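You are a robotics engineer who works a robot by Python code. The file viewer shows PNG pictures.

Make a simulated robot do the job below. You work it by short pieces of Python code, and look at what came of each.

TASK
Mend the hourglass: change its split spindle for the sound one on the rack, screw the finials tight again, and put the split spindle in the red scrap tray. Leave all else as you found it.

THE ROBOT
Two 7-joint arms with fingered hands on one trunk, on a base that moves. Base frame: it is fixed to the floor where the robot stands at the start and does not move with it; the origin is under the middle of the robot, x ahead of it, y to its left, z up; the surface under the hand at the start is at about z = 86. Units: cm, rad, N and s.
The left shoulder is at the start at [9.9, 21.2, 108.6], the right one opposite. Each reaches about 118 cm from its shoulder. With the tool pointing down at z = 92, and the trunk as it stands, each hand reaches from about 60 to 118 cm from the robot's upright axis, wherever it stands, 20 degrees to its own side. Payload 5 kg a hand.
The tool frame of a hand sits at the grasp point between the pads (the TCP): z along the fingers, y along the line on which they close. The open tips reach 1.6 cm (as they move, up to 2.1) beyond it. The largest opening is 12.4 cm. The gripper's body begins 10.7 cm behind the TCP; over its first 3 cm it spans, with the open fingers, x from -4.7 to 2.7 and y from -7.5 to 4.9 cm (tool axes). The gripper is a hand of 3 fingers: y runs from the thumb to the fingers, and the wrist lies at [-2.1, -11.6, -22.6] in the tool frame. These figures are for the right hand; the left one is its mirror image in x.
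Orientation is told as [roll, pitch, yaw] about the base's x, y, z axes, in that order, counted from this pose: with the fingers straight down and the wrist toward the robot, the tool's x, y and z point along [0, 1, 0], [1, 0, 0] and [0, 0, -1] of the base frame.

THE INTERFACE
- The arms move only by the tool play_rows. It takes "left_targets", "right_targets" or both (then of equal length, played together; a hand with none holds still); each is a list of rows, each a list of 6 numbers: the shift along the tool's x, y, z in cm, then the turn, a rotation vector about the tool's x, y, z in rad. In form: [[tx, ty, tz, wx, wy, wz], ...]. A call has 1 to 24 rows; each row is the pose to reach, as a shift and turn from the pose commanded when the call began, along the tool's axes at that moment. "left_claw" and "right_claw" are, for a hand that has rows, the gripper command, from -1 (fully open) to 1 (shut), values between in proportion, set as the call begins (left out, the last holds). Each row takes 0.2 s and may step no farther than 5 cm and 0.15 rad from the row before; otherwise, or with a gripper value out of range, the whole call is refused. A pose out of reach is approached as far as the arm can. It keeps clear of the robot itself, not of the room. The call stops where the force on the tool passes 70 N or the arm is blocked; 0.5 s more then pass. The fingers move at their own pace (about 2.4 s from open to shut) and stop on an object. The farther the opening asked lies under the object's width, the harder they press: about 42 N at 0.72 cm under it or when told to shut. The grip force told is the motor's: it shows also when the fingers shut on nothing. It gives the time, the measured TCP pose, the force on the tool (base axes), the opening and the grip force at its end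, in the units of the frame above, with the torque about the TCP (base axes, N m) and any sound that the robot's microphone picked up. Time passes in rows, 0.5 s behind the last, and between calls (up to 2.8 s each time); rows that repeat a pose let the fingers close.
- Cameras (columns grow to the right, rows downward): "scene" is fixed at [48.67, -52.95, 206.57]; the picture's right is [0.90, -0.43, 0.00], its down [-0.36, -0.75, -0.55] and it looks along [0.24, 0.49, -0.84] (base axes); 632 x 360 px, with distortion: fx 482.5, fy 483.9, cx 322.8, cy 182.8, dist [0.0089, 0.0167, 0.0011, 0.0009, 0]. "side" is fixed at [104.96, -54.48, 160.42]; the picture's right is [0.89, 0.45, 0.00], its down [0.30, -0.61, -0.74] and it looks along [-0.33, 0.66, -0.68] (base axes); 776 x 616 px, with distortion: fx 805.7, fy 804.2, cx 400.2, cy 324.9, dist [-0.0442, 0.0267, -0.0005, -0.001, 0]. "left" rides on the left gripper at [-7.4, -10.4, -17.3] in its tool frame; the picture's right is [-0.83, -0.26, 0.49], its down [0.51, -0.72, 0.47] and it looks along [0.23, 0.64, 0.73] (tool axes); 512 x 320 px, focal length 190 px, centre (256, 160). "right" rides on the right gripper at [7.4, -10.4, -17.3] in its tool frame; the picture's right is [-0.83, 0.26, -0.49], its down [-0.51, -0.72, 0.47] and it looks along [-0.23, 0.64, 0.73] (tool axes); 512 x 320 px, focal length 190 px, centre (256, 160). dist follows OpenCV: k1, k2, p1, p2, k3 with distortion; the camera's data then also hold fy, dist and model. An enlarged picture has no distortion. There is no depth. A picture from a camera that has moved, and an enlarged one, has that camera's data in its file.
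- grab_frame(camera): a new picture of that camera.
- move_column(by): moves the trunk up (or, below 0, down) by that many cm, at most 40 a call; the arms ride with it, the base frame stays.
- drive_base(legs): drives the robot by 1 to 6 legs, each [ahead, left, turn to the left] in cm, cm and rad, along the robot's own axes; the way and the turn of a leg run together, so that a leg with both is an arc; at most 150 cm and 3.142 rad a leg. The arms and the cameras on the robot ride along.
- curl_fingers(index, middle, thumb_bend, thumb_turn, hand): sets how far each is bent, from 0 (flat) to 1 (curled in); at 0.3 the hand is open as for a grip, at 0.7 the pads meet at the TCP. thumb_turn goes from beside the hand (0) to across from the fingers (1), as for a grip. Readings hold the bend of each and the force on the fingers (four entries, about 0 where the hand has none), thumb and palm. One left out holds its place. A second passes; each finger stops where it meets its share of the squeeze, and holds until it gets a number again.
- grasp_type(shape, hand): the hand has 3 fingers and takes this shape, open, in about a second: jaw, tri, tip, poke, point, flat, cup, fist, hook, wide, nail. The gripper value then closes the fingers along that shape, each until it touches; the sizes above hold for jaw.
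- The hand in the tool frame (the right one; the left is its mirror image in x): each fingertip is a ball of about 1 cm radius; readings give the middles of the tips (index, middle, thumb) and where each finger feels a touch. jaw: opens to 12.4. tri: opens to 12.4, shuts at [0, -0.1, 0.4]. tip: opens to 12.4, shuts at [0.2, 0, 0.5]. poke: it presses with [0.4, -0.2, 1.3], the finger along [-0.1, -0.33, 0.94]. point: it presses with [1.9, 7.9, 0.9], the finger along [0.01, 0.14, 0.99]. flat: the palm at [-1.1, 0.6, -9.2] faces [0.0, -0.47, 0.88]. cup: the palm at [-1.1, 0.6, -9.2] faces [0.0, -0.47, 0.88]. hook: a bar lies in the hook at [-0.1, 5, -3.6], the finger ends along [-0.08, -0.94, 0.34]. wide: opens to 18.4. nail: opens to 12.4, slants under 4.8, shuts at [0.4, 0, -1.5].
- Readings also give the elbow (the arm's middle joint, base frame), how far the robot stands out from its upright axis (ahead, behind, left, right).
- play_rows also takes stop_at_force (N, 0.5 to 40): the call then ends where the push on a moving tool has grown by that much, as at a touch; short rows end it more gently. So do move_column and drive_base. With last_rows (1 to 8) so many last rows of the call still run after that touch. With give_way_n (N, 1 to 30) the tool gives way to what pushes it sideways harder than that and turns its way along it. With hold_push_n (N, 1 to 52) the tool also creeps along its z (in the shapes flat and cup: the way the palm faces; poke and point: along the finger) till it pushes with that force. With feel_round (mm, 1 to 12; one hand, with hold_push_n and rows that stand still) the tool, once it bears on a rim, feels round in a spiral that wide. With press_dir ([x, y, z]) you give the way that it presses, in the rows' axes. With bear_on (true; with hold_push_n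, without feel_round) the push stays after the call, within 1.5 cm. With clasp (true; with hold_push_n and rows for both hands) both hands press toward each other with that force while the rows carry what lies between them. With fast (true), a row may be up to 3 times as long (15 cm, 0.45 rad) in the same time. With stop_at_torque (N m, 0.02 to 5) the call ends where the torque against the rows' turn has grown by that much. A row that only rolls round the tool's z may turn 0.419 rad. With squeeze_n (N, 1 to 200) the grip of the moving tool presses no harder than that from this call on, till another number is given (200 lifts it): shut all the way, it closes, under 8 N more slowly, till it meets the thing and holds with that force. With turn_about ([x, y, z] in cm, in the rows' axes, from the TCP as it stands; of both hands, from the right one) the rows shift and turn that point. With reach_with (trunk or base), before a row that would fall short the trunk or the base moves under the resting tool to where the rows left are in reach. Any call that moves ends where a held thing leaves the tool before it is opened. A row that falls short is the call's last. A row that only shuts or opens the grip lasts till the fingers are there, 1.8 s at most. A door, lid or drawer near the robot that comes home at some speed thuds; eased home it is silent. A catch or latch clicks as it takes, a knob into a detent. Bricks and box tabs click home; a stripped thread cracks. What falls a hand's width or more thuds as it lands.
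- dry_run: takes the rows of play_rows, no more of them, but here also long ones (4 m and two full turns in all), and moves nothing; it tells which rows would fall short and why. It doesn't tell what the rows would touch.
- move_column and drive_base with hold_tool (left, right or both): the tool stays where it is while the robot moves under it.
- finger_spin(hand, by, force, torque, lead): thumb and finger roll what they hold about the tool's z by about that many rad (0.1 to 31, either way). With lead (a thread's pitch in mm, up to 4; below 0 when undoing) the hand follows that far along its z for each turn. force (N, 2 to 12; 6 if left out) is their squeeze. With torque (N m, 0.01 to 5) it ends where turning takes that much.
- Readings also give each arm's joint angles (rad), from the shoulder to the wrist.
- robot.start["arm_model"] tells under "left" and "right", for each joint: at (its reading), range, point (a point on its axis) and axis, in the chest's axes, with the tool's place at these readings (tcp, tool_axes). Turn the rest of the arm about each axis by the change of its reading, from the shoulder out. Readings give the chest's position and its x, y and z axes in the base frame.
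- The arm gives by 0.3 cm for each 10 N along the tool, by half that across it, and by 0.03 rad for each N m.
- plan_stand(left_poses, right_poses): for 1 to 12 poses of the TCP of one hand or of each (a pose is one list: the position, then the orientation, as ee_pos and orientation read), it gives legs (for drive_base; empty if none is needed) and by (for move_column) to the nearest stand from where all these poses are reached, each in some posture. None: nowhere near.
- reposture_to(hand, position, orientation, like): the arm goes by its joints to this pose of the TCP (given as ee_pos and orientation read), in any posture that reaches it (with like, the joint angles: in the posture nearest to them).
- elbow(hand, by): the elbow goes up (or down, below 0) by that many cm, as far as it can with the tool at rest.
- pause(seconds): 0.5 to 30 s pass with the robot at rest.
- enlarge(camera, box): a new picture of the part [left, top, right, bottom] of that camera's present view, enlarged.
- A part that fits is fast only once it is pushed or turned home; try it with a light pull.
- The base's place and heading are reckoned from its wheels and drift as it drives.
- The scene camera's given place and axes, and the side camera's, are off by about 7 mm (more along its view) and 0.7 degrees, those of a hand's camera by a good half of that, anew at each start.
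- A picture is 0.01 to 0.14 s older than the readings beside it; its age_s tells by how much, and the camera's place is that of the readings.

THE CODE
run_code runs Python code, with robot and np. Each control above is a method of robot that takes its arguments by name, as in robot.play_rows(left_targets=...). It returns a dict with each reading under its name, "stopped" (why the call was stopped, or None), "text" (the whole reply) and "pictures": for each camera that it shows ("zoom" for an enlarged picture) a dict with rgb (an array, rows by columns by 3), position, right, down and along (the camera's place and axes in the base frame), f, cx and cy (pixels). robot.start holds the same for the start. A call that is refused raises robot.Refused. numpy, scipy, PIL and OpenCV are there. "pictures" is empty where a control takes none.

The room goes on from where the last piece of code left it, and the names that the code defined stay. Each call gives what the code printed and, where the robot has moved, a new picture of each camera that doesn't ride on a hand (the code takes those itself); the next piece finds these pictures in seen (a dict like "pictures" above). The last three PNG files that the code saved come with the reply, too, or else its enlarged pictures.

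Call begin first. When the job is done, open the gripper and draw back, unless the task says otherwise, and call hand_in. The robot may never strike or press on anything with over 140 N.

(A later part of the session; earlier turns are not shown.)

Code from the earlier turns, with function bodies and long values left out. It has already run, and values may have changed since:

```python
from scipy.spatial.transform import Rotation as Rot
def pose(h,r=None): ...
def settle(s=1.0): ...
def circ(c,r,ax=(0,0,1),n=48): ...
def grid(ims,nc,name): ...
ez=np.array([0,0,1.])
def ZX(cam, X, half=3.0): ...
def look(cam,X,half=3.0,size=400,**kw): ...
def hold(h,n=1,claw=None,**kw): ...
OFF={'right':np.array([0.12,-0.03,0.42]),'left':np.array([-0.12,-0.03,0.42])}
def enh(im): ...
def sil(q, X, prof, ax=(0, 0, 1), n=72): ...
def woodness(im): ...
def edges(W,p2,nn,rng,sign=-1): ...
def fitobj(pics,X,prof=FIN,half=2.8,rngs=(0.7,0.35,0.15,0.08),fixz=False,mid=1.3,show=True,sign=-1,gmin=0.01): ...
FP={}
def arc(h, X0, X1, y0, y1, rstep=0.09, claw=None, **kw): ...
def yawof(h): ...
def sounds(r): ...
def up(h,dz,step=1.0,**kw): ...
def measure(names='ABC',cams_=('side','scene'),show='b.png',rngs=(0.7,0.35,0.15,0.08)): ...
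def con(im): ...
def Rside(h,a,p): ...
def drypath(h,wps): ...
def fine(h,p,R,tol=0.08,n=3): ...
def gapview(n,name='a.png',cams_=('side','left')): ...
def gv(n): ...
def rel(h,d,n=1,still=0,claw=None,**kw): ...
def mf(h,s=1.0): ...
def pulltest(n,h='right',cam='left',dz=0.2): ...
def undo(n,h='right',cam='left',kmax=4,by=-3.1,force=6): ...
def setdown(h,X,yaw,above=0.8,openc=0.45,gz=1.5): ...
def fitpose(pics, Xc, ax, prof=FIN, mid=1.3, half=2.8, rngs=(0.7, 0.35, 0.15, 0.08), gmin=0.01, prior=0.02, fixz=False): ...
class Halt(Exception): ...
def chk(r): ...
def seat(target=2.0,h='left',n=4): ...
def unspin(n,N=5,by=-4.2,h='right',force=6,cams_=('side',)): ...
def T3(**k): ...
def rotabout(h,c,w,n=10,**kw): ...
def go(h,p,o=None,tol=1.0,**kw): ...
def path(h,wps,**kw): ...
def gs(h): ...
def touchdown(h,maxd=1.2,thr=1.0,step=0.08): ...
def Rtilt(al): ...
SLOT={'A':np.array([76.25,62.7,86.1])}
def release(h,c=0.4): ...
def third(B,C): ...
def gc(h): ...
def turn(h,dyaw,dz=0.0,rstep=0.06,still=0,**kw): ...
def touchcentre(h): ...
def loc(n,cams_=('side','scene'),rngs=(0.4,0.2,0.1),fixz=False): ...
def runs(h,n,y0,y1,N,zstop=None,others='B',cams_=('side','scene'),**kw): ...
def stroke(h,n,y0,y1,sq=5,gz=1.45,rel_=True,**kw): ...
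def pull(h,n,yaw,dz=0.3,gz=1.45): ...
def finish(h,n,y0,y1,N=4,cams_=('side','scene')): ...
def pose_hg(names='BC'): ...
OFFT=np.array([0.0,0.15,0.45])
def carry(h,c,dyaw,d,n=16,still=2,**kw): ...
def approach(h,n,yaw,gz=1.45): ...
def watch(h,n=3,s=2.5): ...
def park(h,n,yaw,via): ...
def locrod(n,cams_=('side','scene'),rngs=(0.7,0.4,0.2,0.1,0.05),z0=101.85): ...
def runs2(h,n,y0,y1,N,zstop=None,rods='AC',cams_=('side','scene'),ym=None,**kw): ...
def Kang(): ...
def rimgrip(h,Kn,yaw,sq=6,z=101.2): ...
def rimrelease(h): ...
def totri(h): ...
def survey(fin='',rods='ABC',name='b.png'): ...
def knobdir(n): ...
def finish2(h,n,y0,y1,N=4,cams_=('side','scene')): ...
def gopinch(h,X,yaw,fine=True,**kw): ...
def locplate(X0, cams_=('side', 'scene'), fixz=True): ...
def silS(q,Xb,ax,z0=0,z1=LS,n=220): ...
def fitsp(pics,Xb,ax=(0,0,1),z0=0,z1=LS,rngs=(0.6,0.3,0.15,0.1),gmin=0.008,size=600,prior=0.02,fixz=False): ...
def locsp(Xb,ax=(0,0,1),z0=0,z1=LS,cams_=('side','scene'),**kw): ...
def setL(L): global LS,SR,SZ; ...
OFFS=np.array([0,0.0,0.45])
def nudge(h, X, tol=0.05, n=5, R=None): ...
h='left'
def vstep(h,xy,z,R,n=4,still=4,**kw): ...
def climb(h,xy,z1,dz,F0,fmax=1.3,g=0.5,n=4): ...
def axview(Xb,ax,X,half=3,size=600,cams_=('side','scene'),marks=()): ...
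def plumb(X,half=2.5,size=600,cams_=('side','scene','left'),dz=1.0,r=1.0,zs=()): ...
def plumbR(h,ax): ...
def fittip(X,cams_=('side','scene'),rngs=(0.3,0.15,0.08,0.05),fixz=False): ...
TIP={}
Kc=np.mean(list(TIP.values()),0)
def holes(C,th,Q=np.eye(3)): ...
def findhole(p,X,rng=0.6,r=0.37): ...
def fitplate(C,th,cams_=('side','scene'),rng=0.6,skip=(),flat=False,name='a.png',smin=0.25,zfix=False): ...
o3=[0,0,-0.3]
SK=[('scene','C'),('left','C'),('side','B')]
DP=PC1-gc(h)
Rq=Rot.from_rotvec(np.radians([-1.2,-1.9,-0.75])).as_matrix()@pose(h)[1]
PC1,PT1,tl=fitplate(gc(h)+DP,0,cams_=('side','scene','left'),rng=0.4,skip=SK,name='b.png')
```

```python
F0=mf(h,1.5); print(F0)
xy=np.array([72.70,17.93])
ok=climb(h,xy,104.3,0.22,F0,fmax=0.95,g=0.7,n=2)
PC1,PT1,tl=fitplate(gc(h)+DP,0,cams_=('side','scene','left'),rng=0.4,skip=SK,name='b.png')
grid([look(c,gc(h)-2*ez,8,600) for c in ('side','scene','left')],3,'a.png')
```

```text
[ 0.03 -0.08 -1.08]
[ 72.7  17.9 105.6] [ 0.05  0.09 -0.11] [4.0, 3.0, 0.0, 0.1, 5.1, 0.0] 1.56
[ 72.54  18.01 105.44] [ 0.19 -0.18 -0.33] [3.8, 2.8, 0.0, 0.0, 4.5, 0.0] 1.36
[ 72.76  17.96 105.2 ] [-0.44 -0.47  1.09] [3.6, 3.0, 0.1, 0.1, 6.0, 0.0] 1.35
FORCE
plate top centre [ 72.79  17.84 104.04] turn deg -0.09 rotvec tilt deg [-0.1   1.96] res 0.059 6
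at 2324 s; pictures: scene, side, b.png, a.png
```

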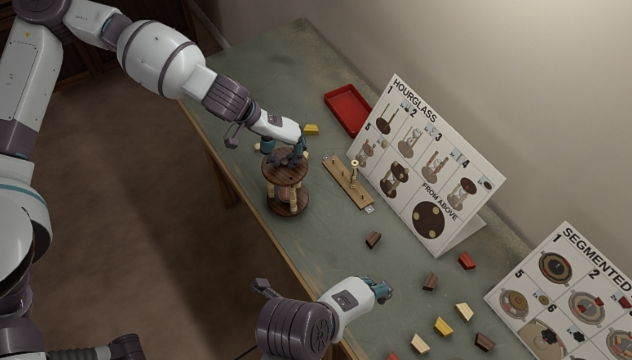

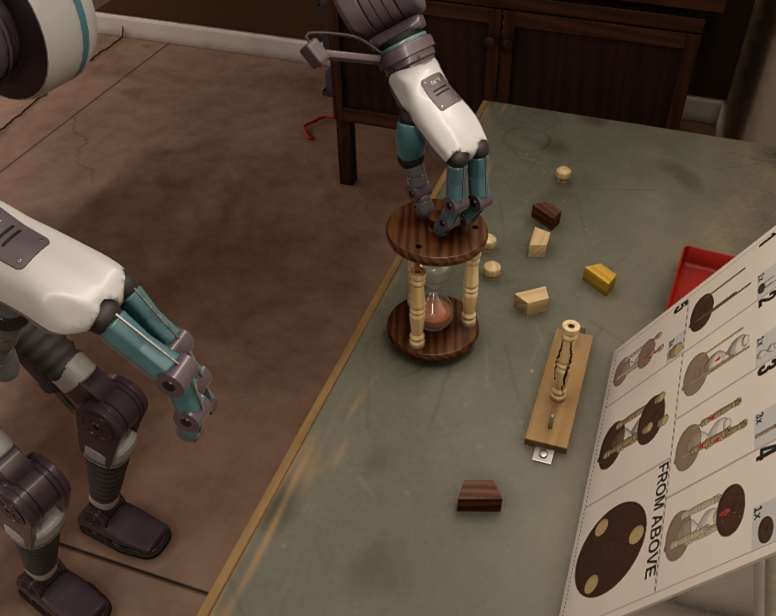

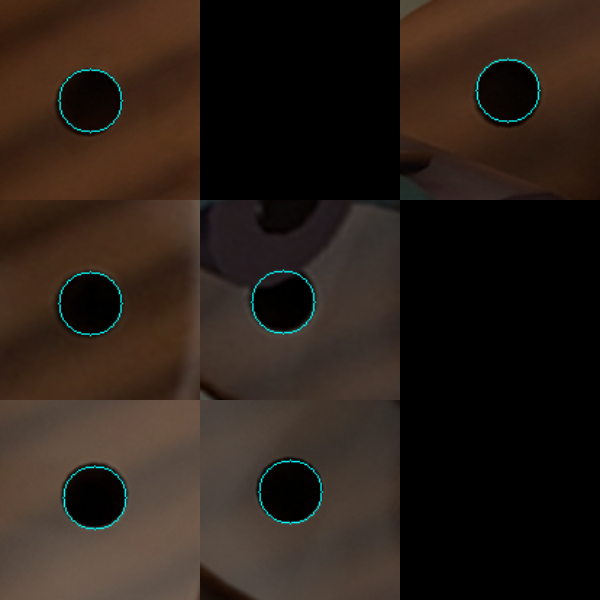

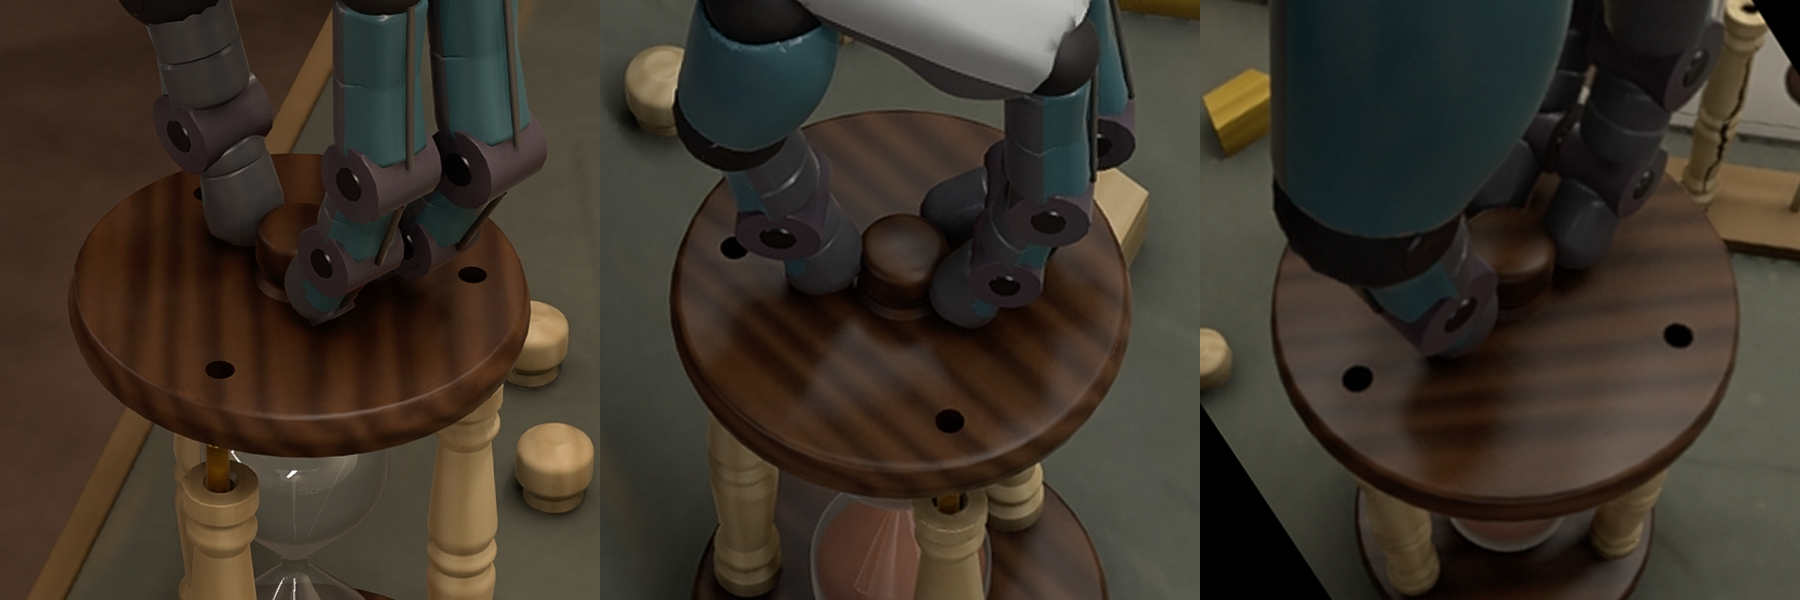

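```python
xy=np.array([72.62,17.87])
r=rel(h,np.r_[xy-gc(h)[:2],0],2,4); print(gc(h),mf(h)-F0)
ok=climb(h,xy,104.3,0.2,F0,fmax=1.5,g=0.7,n=2)
PC1,PT1,tl=fitplate(gc(h)+DP,0,cams_=('side','scene','left'),rng=0.4,skip=SK,name='b.png')
grid([look(c,gc(h)-2*ez,8,600) for c in ('side','scene','left')],3,'a.png')
```

```text
[ 72.74  17.9  105.24] [-0.22  0.3  -0.12]
[ 72.66  18.02 105.08] [0.16 0.1  0.16] [3.7, 2.9, 0.0, 0.1, 4.5, 0.0] 1.35
[ 72.57  17.64 104.73] [0.75 0.37 0.  ] [3.8, 3.5, 0.0, 0.0, 4.8, 0.1] 1.58
[ 72.51  17.94 104.48] [ 0.88 -0.48  0.46] [4.3, 3.4, 0.1, 0.1, 4.7, 0.0] 1.6
[ 72.74  17.97 104.47] [0.56 0.1  0.15] [3.8, 3.2, 0.0, 0.0, 5.1, 0.0] 1.6
[ 72.69  17.78 104.07] [ 0.   -0.16 -0.12] [3.8, 3.3, 0.1, 0.1, 5.1, 0.0] 1.6
[ 72.56  17.94 104.36] [-0.07  0.35 -0.09] [3.4, 3.1, 0.0, 0.0, 4.5, 0.1] 1.46
plate top centre [ 72.52  17.72 103.31] turn deg 0.92 rotvec tilt deg [1.28 2.46] res 0.099 6
at 2334 s; pictures: scene, side, b.png, a.png
```

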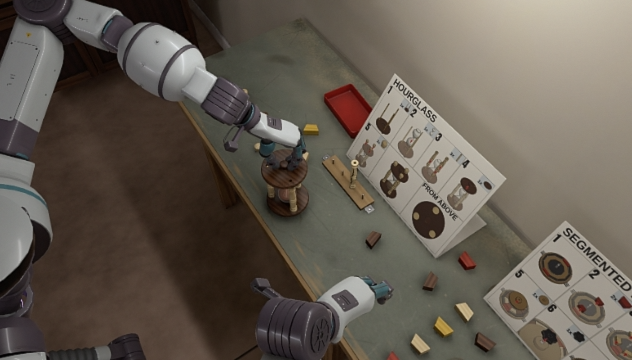

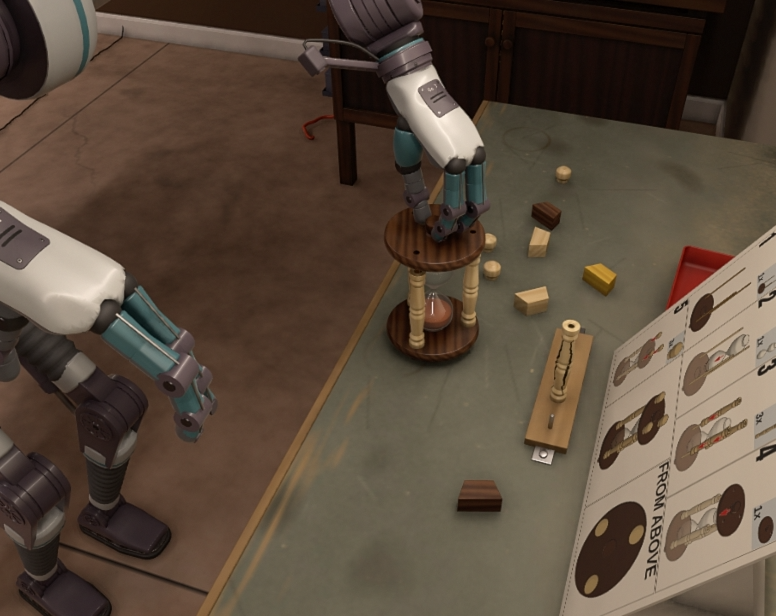

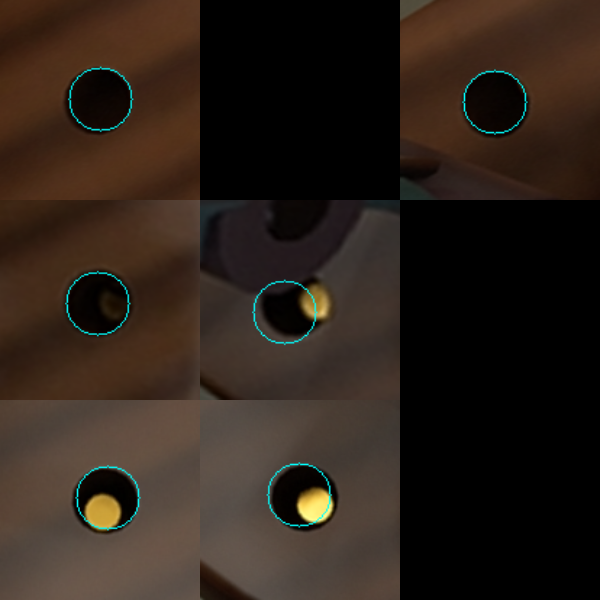

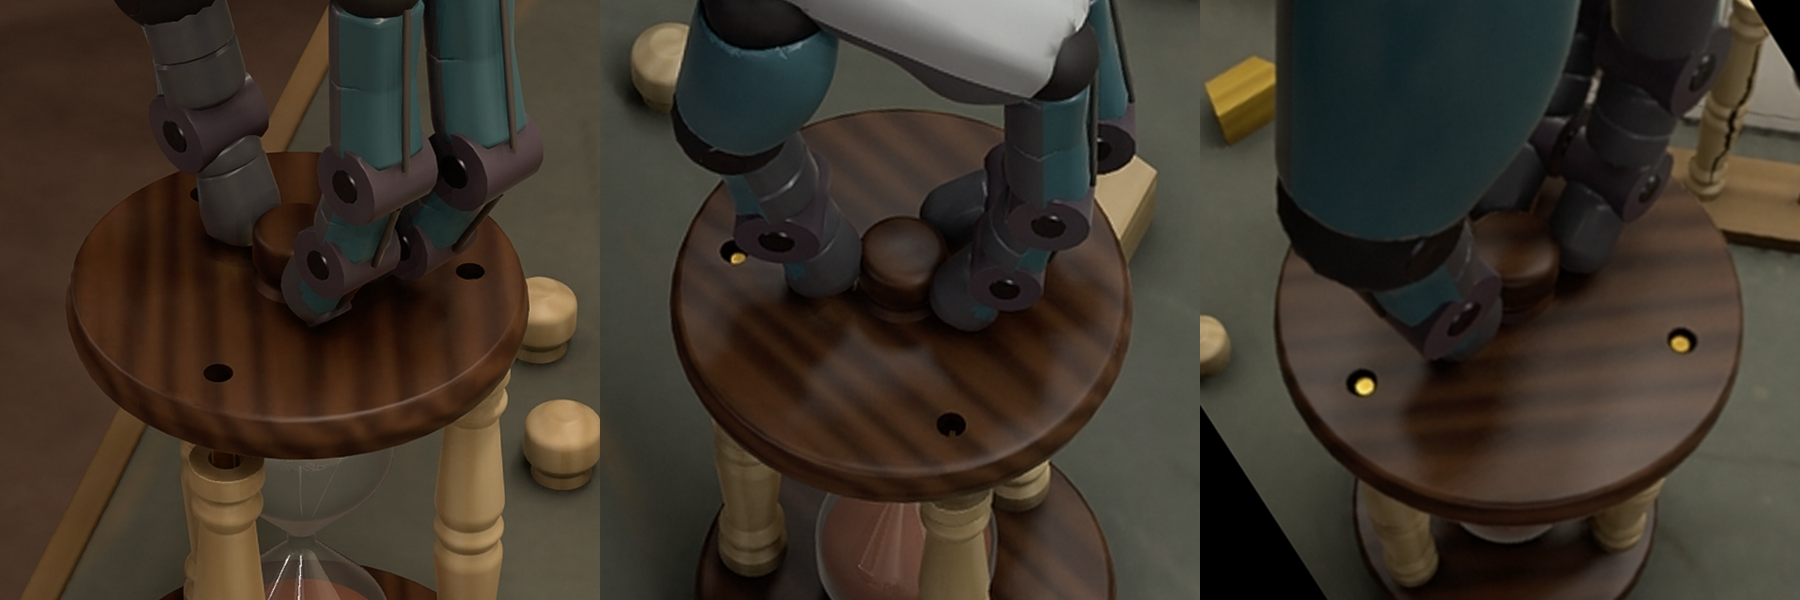

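```python
xy=np.array([72.68,17.9])
for i in range(10):
    c=gc(h)
    r=rel(h,np.r_[(xy-c[:2])*0.5,-0.3 if c[2]>103.35 else -0.12],3,4); f=np.array(r[h+'_mean force'])-F0; print(gc(h),f,r[h+'_finger forces'])
    if f[2]>1.0 or np.linalg.norm(f)>2 or gc(h)[2]<102.7: break
grid([look(c,gc(h)-2*ez,8,600) for c in ('side','scene','left')],3,'a.png')
```

```text
[ 72.52  17.81 104.11] [0.44 0.06 0.32] [3.7, 3.0, 0.0, 0.1, 4.4, 0.1]
[ 72.65  17.84 103.99] [-0.08  0.33  0.18] [3.6, 2.9, 0.0, 0.1, 4.6, 0.0]
[ 72.62  17.96 103.4 ] [ 0.29  0.4  -0.11] [3.7, 2.9, 0.1, 0.1, 4.6, 0.0]
[ 72.77  17.91 103.07] [-0.01 -0.12  0.21] [3.6, 2.8, 0.0, 0.1, 4.6, 0.1]
[ 72.69  17.84 103.05] [0.01 0.16 0.12] [3.9, 3.6, 0.0, 0.0, 5.5, 0.0]
[ 72.52  17.9  102.95] [0.09 0.44 0.68] [3.9, 3.6, 0.0, 0.0, 5.6, 0.0]
[ 72.75  17.93 102.95] [-0.25  0.22  2.8 ] [4.4, 3.5, 0.1, 0.0, 5.9, 0.1]
at 2344 s; pictures: scene, side, a.png
```

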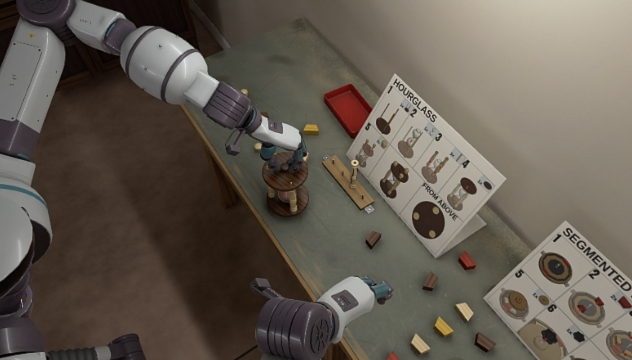

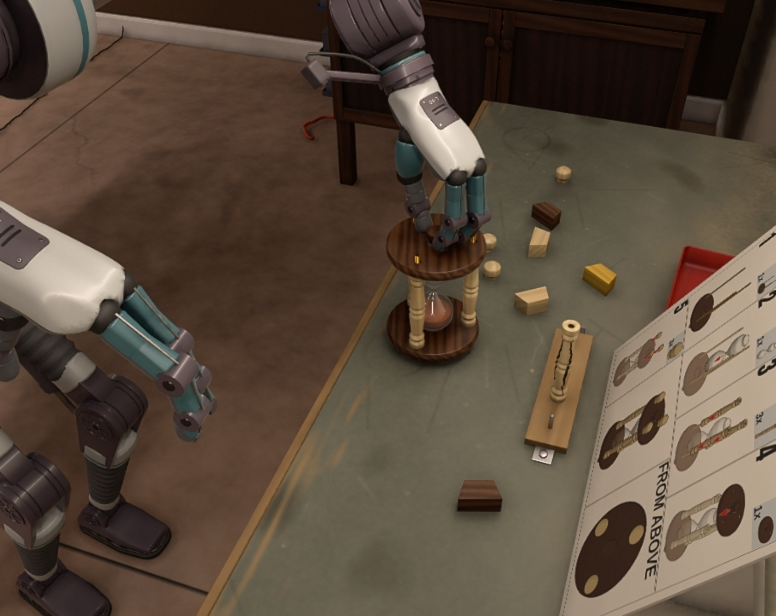

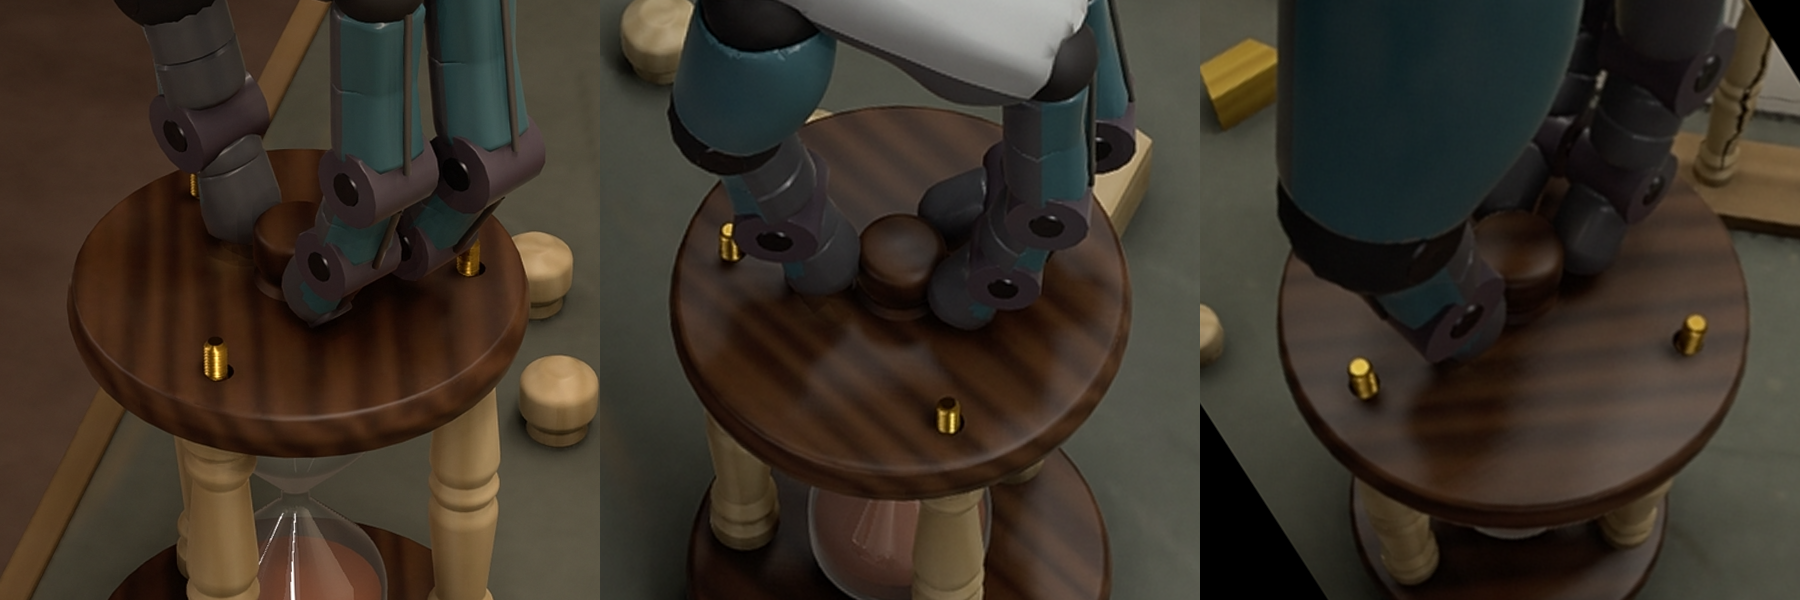

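```python
rel(h,[0,0,0.1],1,3); hold(h,3,0.66); hold(h,3,0.58); gs(h); print(mf(h))
up(h,3,step=0.6); up(h,6,step=2); hold(h,3,0.45)
go(h,[76,42,112],o3,step=3)
IM=[]
for n in 'ABC':
    TIP[n],e,ims=fittip(TIP[n]); print(n,TIP[n],round(e,3))
    IM+=[look(c,TIP[n]-0.6*ez,1.3,300,curves=[circ(TIP[n]-1.0*ez,0.38,ez,48)]) for c in ('side','scene')]
grid(IM,6,'b.png')
grid([look(c,Kc-7*ez,10,700) for c in ('side','scene')],2,'a.png')
```

```text
grip 2.42 [[-1.09, 2.05, 0.54], [1.31, 2.05, 0.52], [0.1, -2.55, 0.26]] [0.2, 0.0, 0.0, 0.0, 0.2, 0.0]
[-0.02  0.22  0.31]
A [ 72.44  13.24 102.79] 0.011
B [ 68.8   20.37 102.8 ] 0.017
C [ 76.74  19.91 102.85] 0.019
at 2355 s; pictures: scene, side, b.png, a.png
```

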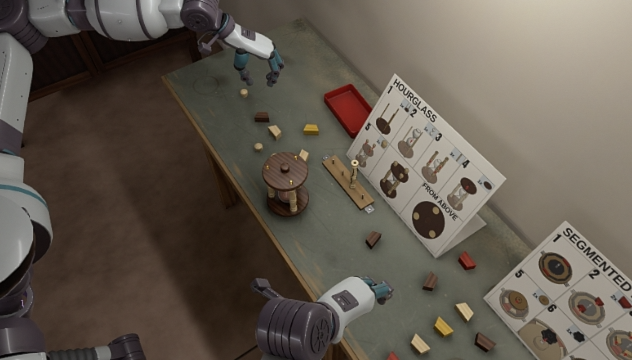

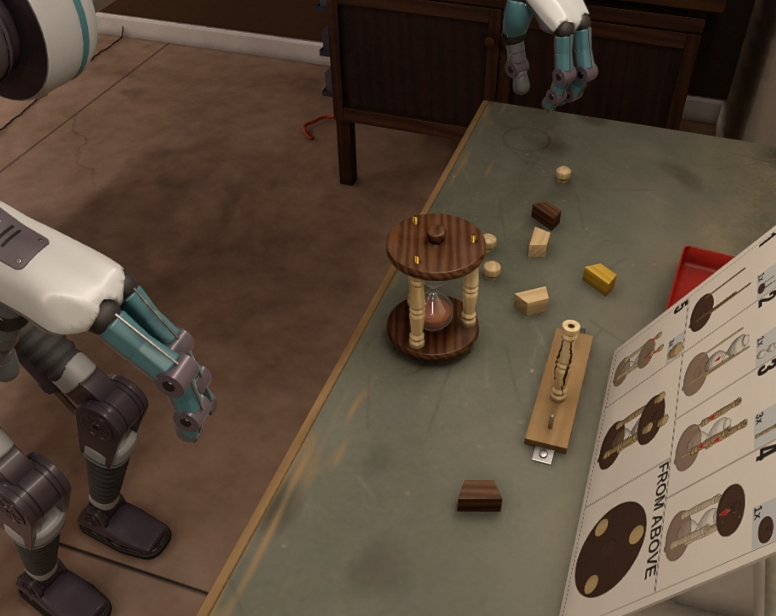

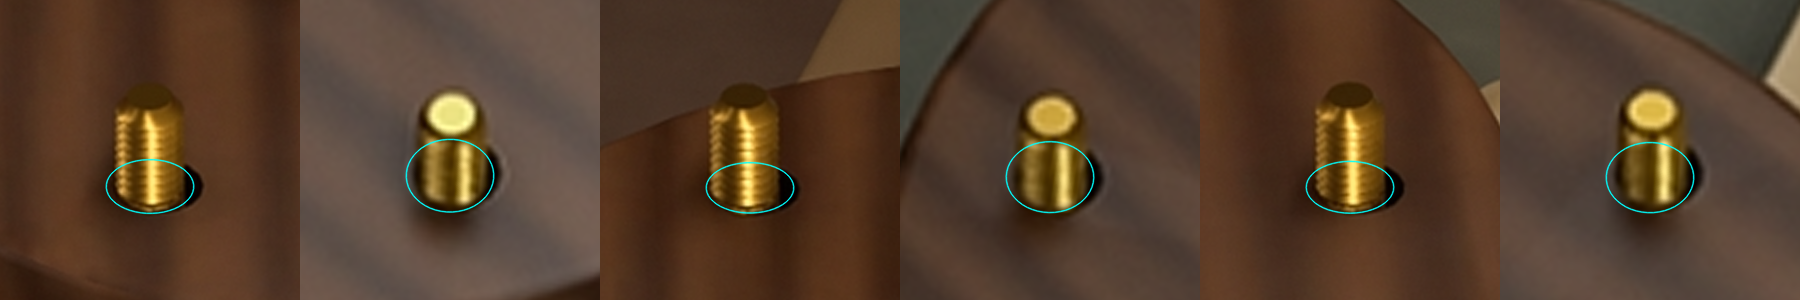

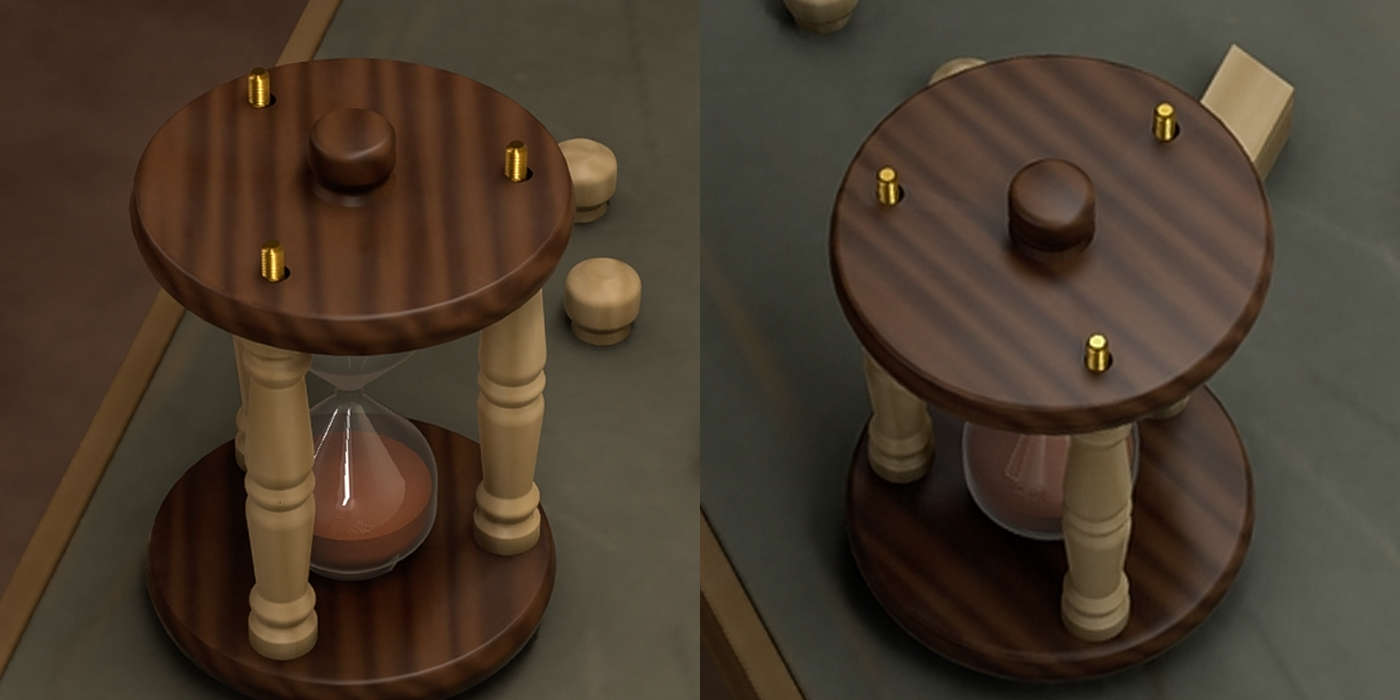

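```python
OFF[h]=OFFT.copy()
for n in 'ABC': FP[n]=np.r_[TIP[n][:2],101.85]
def locslot(n):
    X,e,ims=fitobj([ZX(c,SLOT[n]+1.3*ez,3) for c in ('side','scene')],SLOT[n],rngs=(0.4,0.2,0.1)); print(n,X,round(e,3)); return X,ims
go(h,[72,52,116],[0,0,0.0],step=3)
IM=[]
for n in 'ABC':
    X,ims=locslot(n); IM+=ims; SLOT[n]=X
grid(IM,6,'b.png')
print(drypath(h,[(SLOT['A']+10*ez,[0,0,0.3]),(SLOT['A']+1.9*ez,[0,0,0.3]),(SLOT['A']+22*ez,[0,0,0.3]),(FP['A']+7*ez,[0,0,0.3]),(FP['A']+2*ez,[0,0,0.3]),(FP['A']+2*ez,[0,0,-1.1])]))
print(SLOT)
```

```text
A [76.18 62.57 86.29] 0.021
B [72.01 38.97 86.19] 0.013
C [75.07 33.05 86.18] 0.01
every row is in reach
{'A': array([76.18, 62.57, 86.29]), 'C': array([75.07, 33.05, 86.18]), 'B': array([72.01, 38.97, 86.19]), 'P': array([88. , 59. , 86.1])}
at 2356 s; pictures: scene, side, b.png
```

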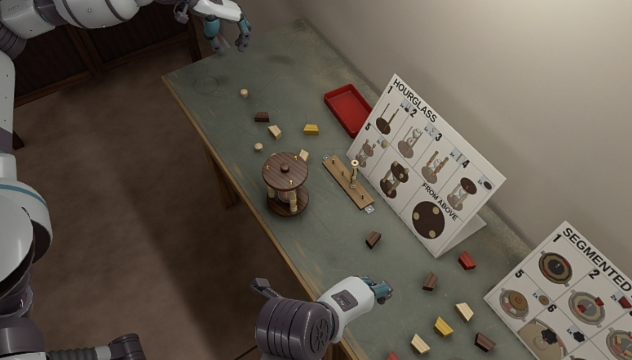

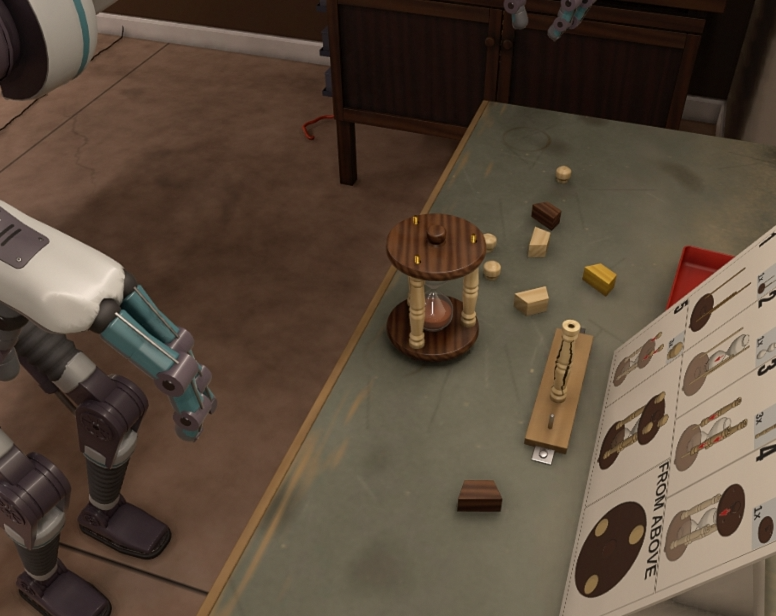

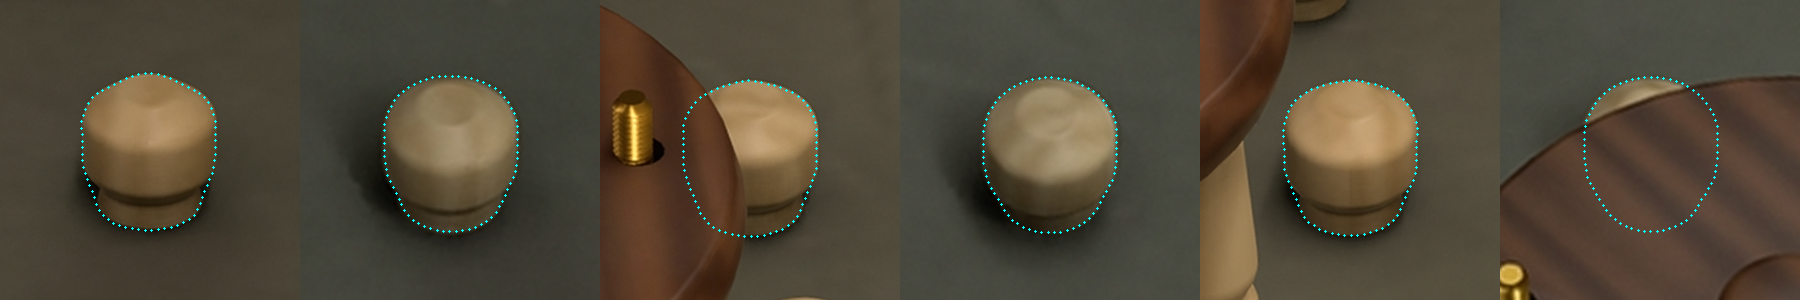

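```python
OFF[h]=OFFS.copy(); HB=np.array([-0.06,0.12,0]); BIAS=HB.copy()
def pickfin(h,n,yaw,sq=5):
    X=SLOT[n]*[1,1,0]+(86.22+1.45)*ez+HB
    chk(gopinch(h,X+12*ez,yaw,step=3,fine=False)); hold(h,3,0.45)
    chk(gopinch(h,X+3.2*ez,yaw,step=1.5)); chk(gopinch(h,X,yaw,step=0.5,stop_at_force=2.5)); print(nudge(h,X,tol=0.07)); settle(0.6)
    hold(h,8,1.0,squeeze_n=sq); watch(h,2,1.5)
    chk(rel(h,[0,0,1.5],5,2)); chk(rel(h,[0,0,2.5],4,2)); watch(h,1,2.0)
def inhand(h,cams_=('side','scene','left'),ax=ez,D=None,half=2.8):
    c=gc(h)-HB-0.15*ez if D is None else gc(h)+D
    Xc,ax,e,ims=fitpose([ZX(c_,c,half) for c_ in cams_],c,ax,rngs=(0.4,0.25,0.15,0.08))
    print('finial bottom',Xc-1.3*ax,'centre-gc',Xc-gc(h),'tilt',np.degrees(ax[:2]),'err',round(e,3)); return Xc,ax,ims
pickfin(h,'A',0.3)
Xc,ax,ims=inhand(h); grid(ims+[look(c,gc(h),3,300) for c in ('side','scene','left')],3,'a.png')
```

```text
[-0.    0.01 -0.05]
  w 1.53 [[-1.16, 1.62, 0.5], [1.18, 1.79, 0.5], [0.07, -2.01, 0.41]] [[-0.74, 1.17, 0.5], [0.64, 1.1, 0.52], [0.03, -1.12, 0.4]] [2.9, 2.0, 0.0, 0.0, 4.5, 0.0] [-0.09  0.12]
  w 1.53 [[-1.16, 1.62, 0.5], [1.18, 1.79, 0.5], [0.07, -2.01, 0.41]] [[-0.64, 1.12, 0.47], [0.69, 1.15, 0.54], [-0.04, -1.15, 0.47]] [3.0, 2.1, 0.1, 0.1, 4.6, 0.0] [0.04 0.1 ]
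  w 1.53 [[-1.16, 1.62, 0.5], [1.18, 1.79, 0.5], [0.07, -2.01, 0.41]] [[-0.75, 1.13, 0.5], [0.75, 1.14, 0.54], [-0.02, -1.04, 0.35]] [2.8, 2.2, 0.2, 0.0, 4.4, 0.1] [0.01 0.18]
finial bottom [76.43 62.4  90.33] centre-gc [ 0.17 -0.19 -0.1 ] tilt [-3.79 -4.69] err 0.031
at 2375 s; pictures: scene, side, a.png
```

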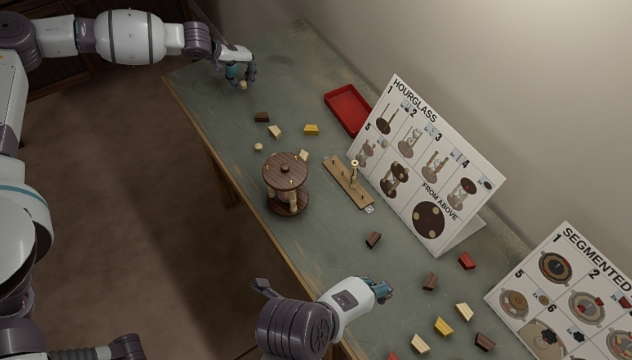

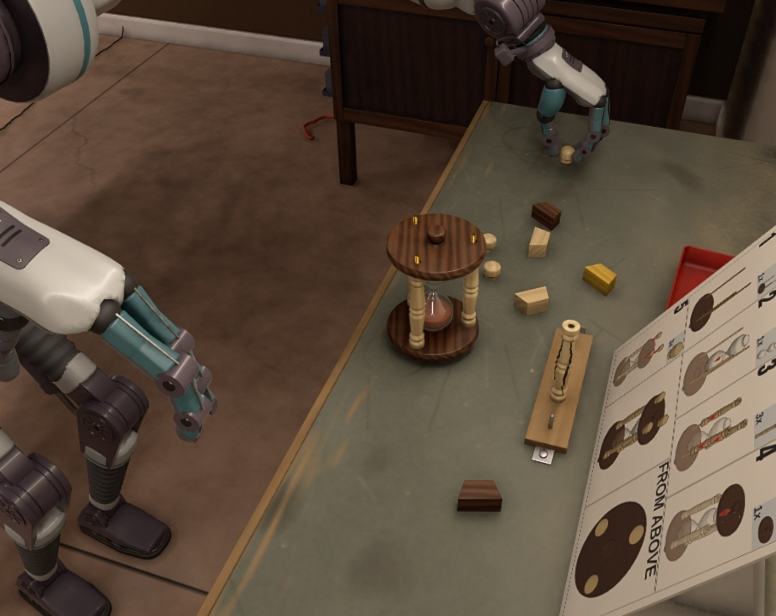

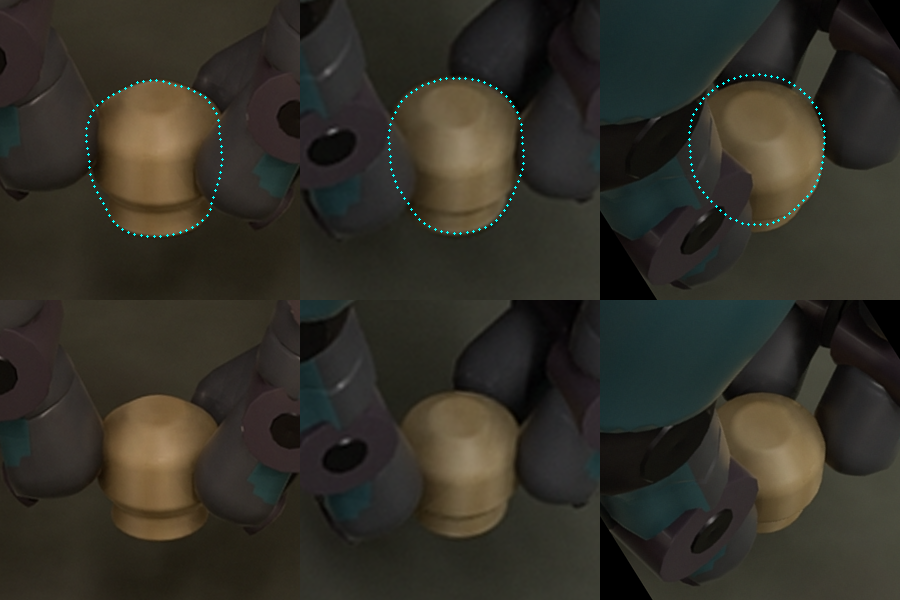

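```python
def over(h,n,yaw,zb=104.2,D=None):
    D=-HB if D is None else D
    up(h,110-pose(h)[0][2],step=2)
    chk(gopinch(h,np.r_[TIP[n][:2]-D[:2],109],yaw,step=2,fine=False,rstep=0.08))
    chk(gopinch(h,np.r_[TIP[n][:2]-D[:2],zb+1.43],yaw,step=1.0)); print(gc(h)); gs(h)
def finview(h,n,half=2.0,size=600,cams_=('side','scene','left')):
    X=TIP[n]; zb=gc(h)[2]-1.43
    return [look(c,X+0.9*ez,half,size,curves=[np.array([X+t*ez for t in (-1,5)]),circ(np.r_[X[:2],zb],0.95,ez,72),circ(np.r_[X[:2],zb+2.5],0.5,ez,72)],marks=[X]) for c in cams_]
over(h,'A',0.3)
grid(finview(h,'A',2.5),3,'a.png')
```

```text
[ 72.45  13.35 105.59]
  grip 1.53 [[-1.16, 1.62, 0.5], [1.28, 1.7, 0.4], [0.07, -2.01, 0.41]] [2.9, 2.2, 0.1, 0.0, 4.4, 0.0]
at 2388 s; pictures: scene, side, a.png
```

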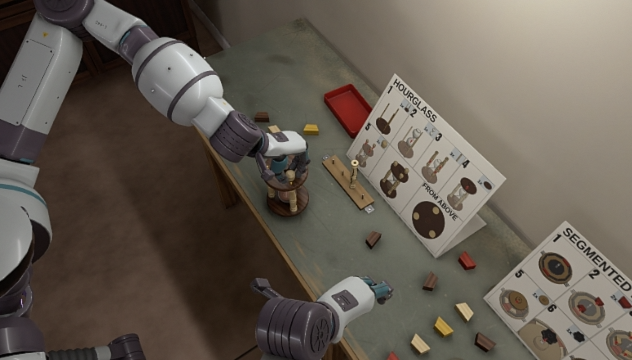

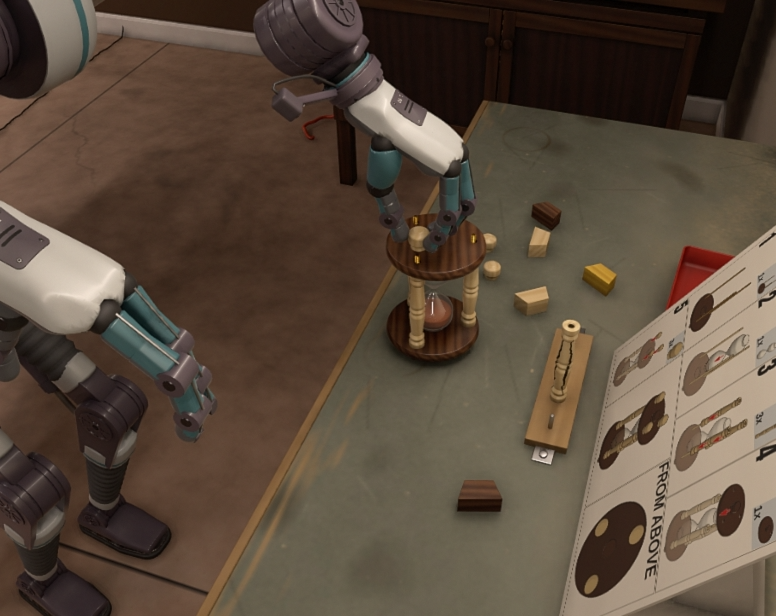

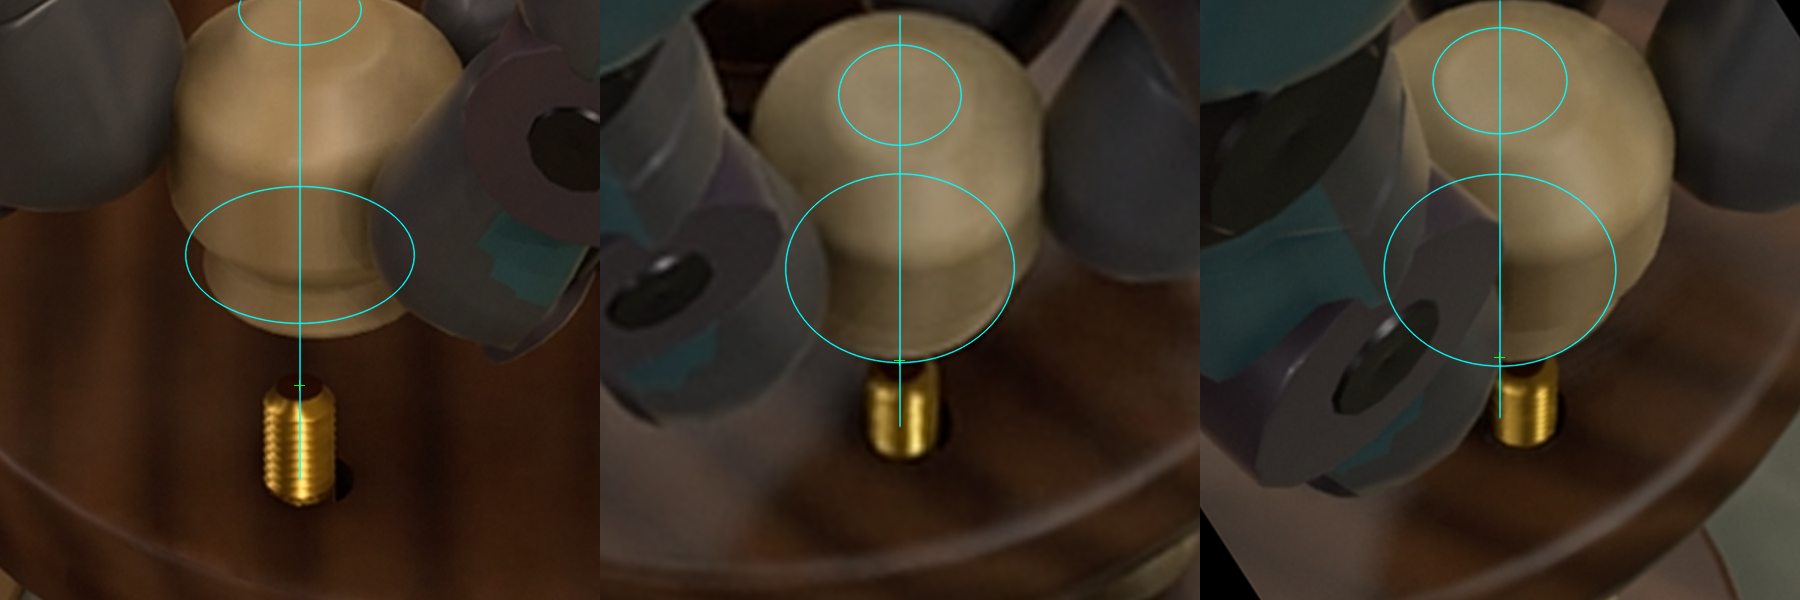

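```python
print(nudge(h,gc(h)+[-0.05,-0.22,-0.55],tol=0.05,n=6)); print(gc(h))
def finview(h,n,half=2.5,size=600,cams_=('side','scene','left'),dz=1.43):
    X=TIP[n]; zb=gc(h)[2]-dz
    return [look(c,X+1.1*ez,half,size,curves=[np.array([X+t*ez for t in (-1,5)]),circ(np.r_[X[:2],zb],0.95,ez,72),circ(np.r_[X[:2],zb+2.5],0.5,ez,72)],marks=[X]) for c in cams_]
grid(finview(h,'A',dz=1.7),3,'a.png')
```

```text
[ 0.01 -0.02  0.04]
[ 72.39  13.15 105.  ]
at 2393 s; pictures: scene, side, a.png
```

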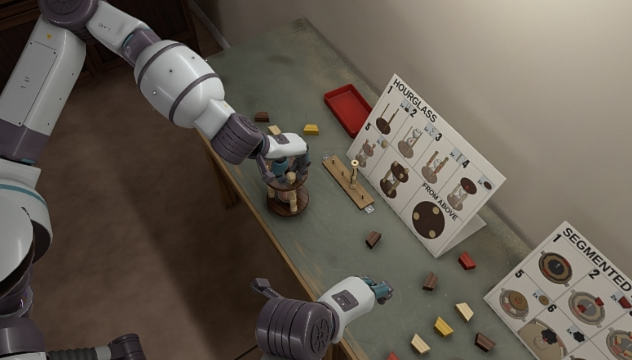

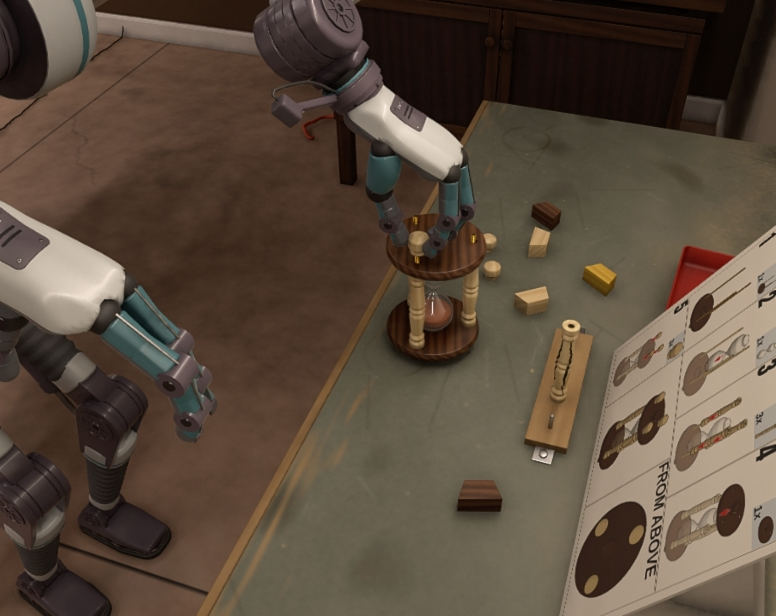

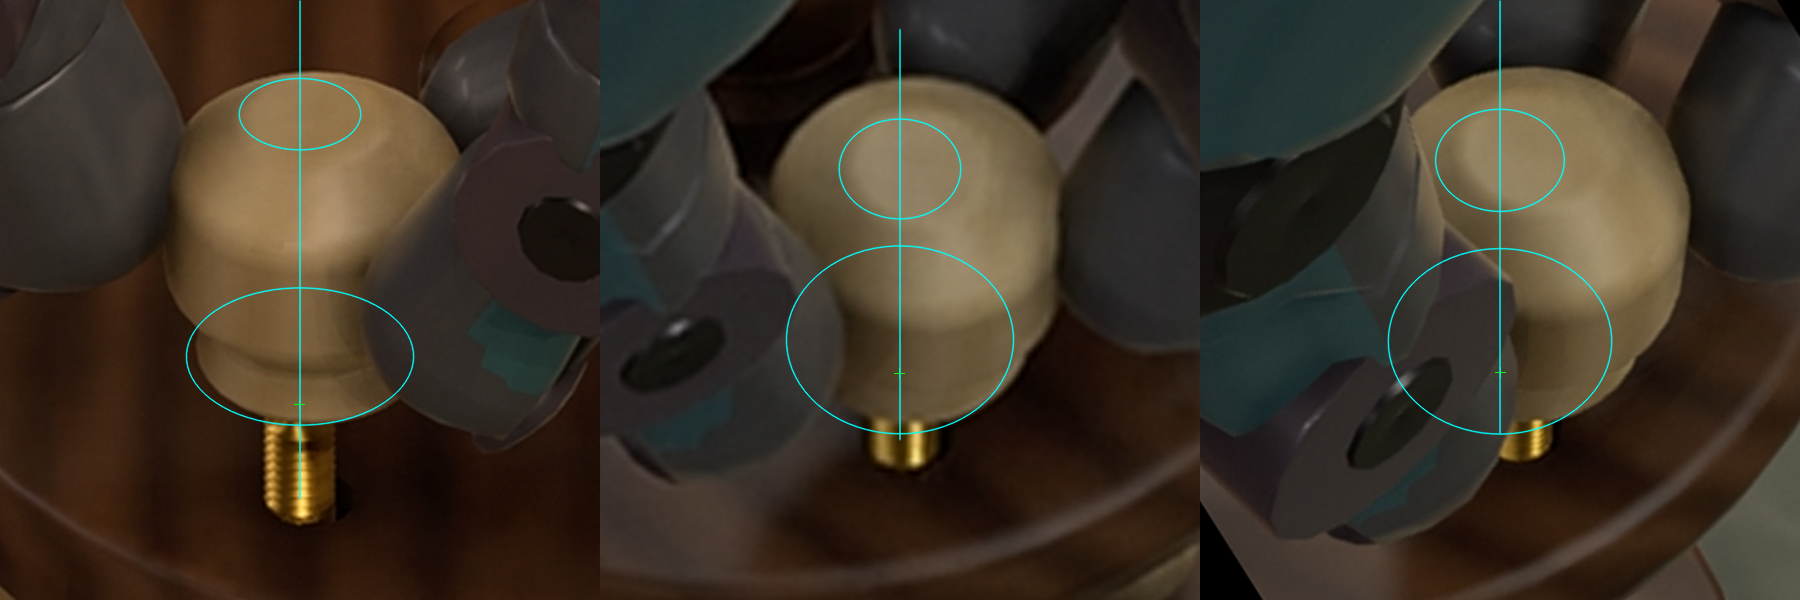

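```python
def seat(h,xy,F0,zmin,thr=1.0,dz=0.15):
    for i in range(16):
        c=gc(h)
        r=rel(h,np.r_[(xy-c[:2])*0.6,-dz],2,4); f=np.array(r[h+'_mean force'])-F0
        if np.linalg.norm(f)>0.7*thr: f=mf(h,1.0)-F0
        print(gc(h),f,r[h+'_finger forces'])
        if np.linalg.norm(f)>thr or gc(h)[2]<zmin: return f
F0=mf(h,1.5); xy=np.array([72.29,13.16])
f=seat(h,xy,F0,103.5)
grid(finview(h,'A',dz=1.65),3,'a.png')
```

```text
[ 72.3   13.21 105.01] [-0.23  0.   -0.06] [3.1, 1.3, 0.0, 0.0, 4.1, 0.0]
[ 72.31  13.17 104.85] [-0.11  0.42  0.31] [3.0, 1.2, 0.0, 0.0, 4.0, 0.1]
[ 72.34  13.07 104.7 ] [-0.04  0.17  0.05] [4.4, 2.1, 0.0, 0.0, 4.8, 0.0]
[ 72.38  13.11 104.44] [ 0.2   0.14 -0.03] [4.4, 2.0, 0.0, 0.0, 4.8, 0.0]
[ 72.2   13.14 104.36] [0.76 0.15 1.49] [4.1, 2.2, 0.0, 0.0, 4.7, 0.1]
at 2402 s; pictures: scene, side, a.png
```

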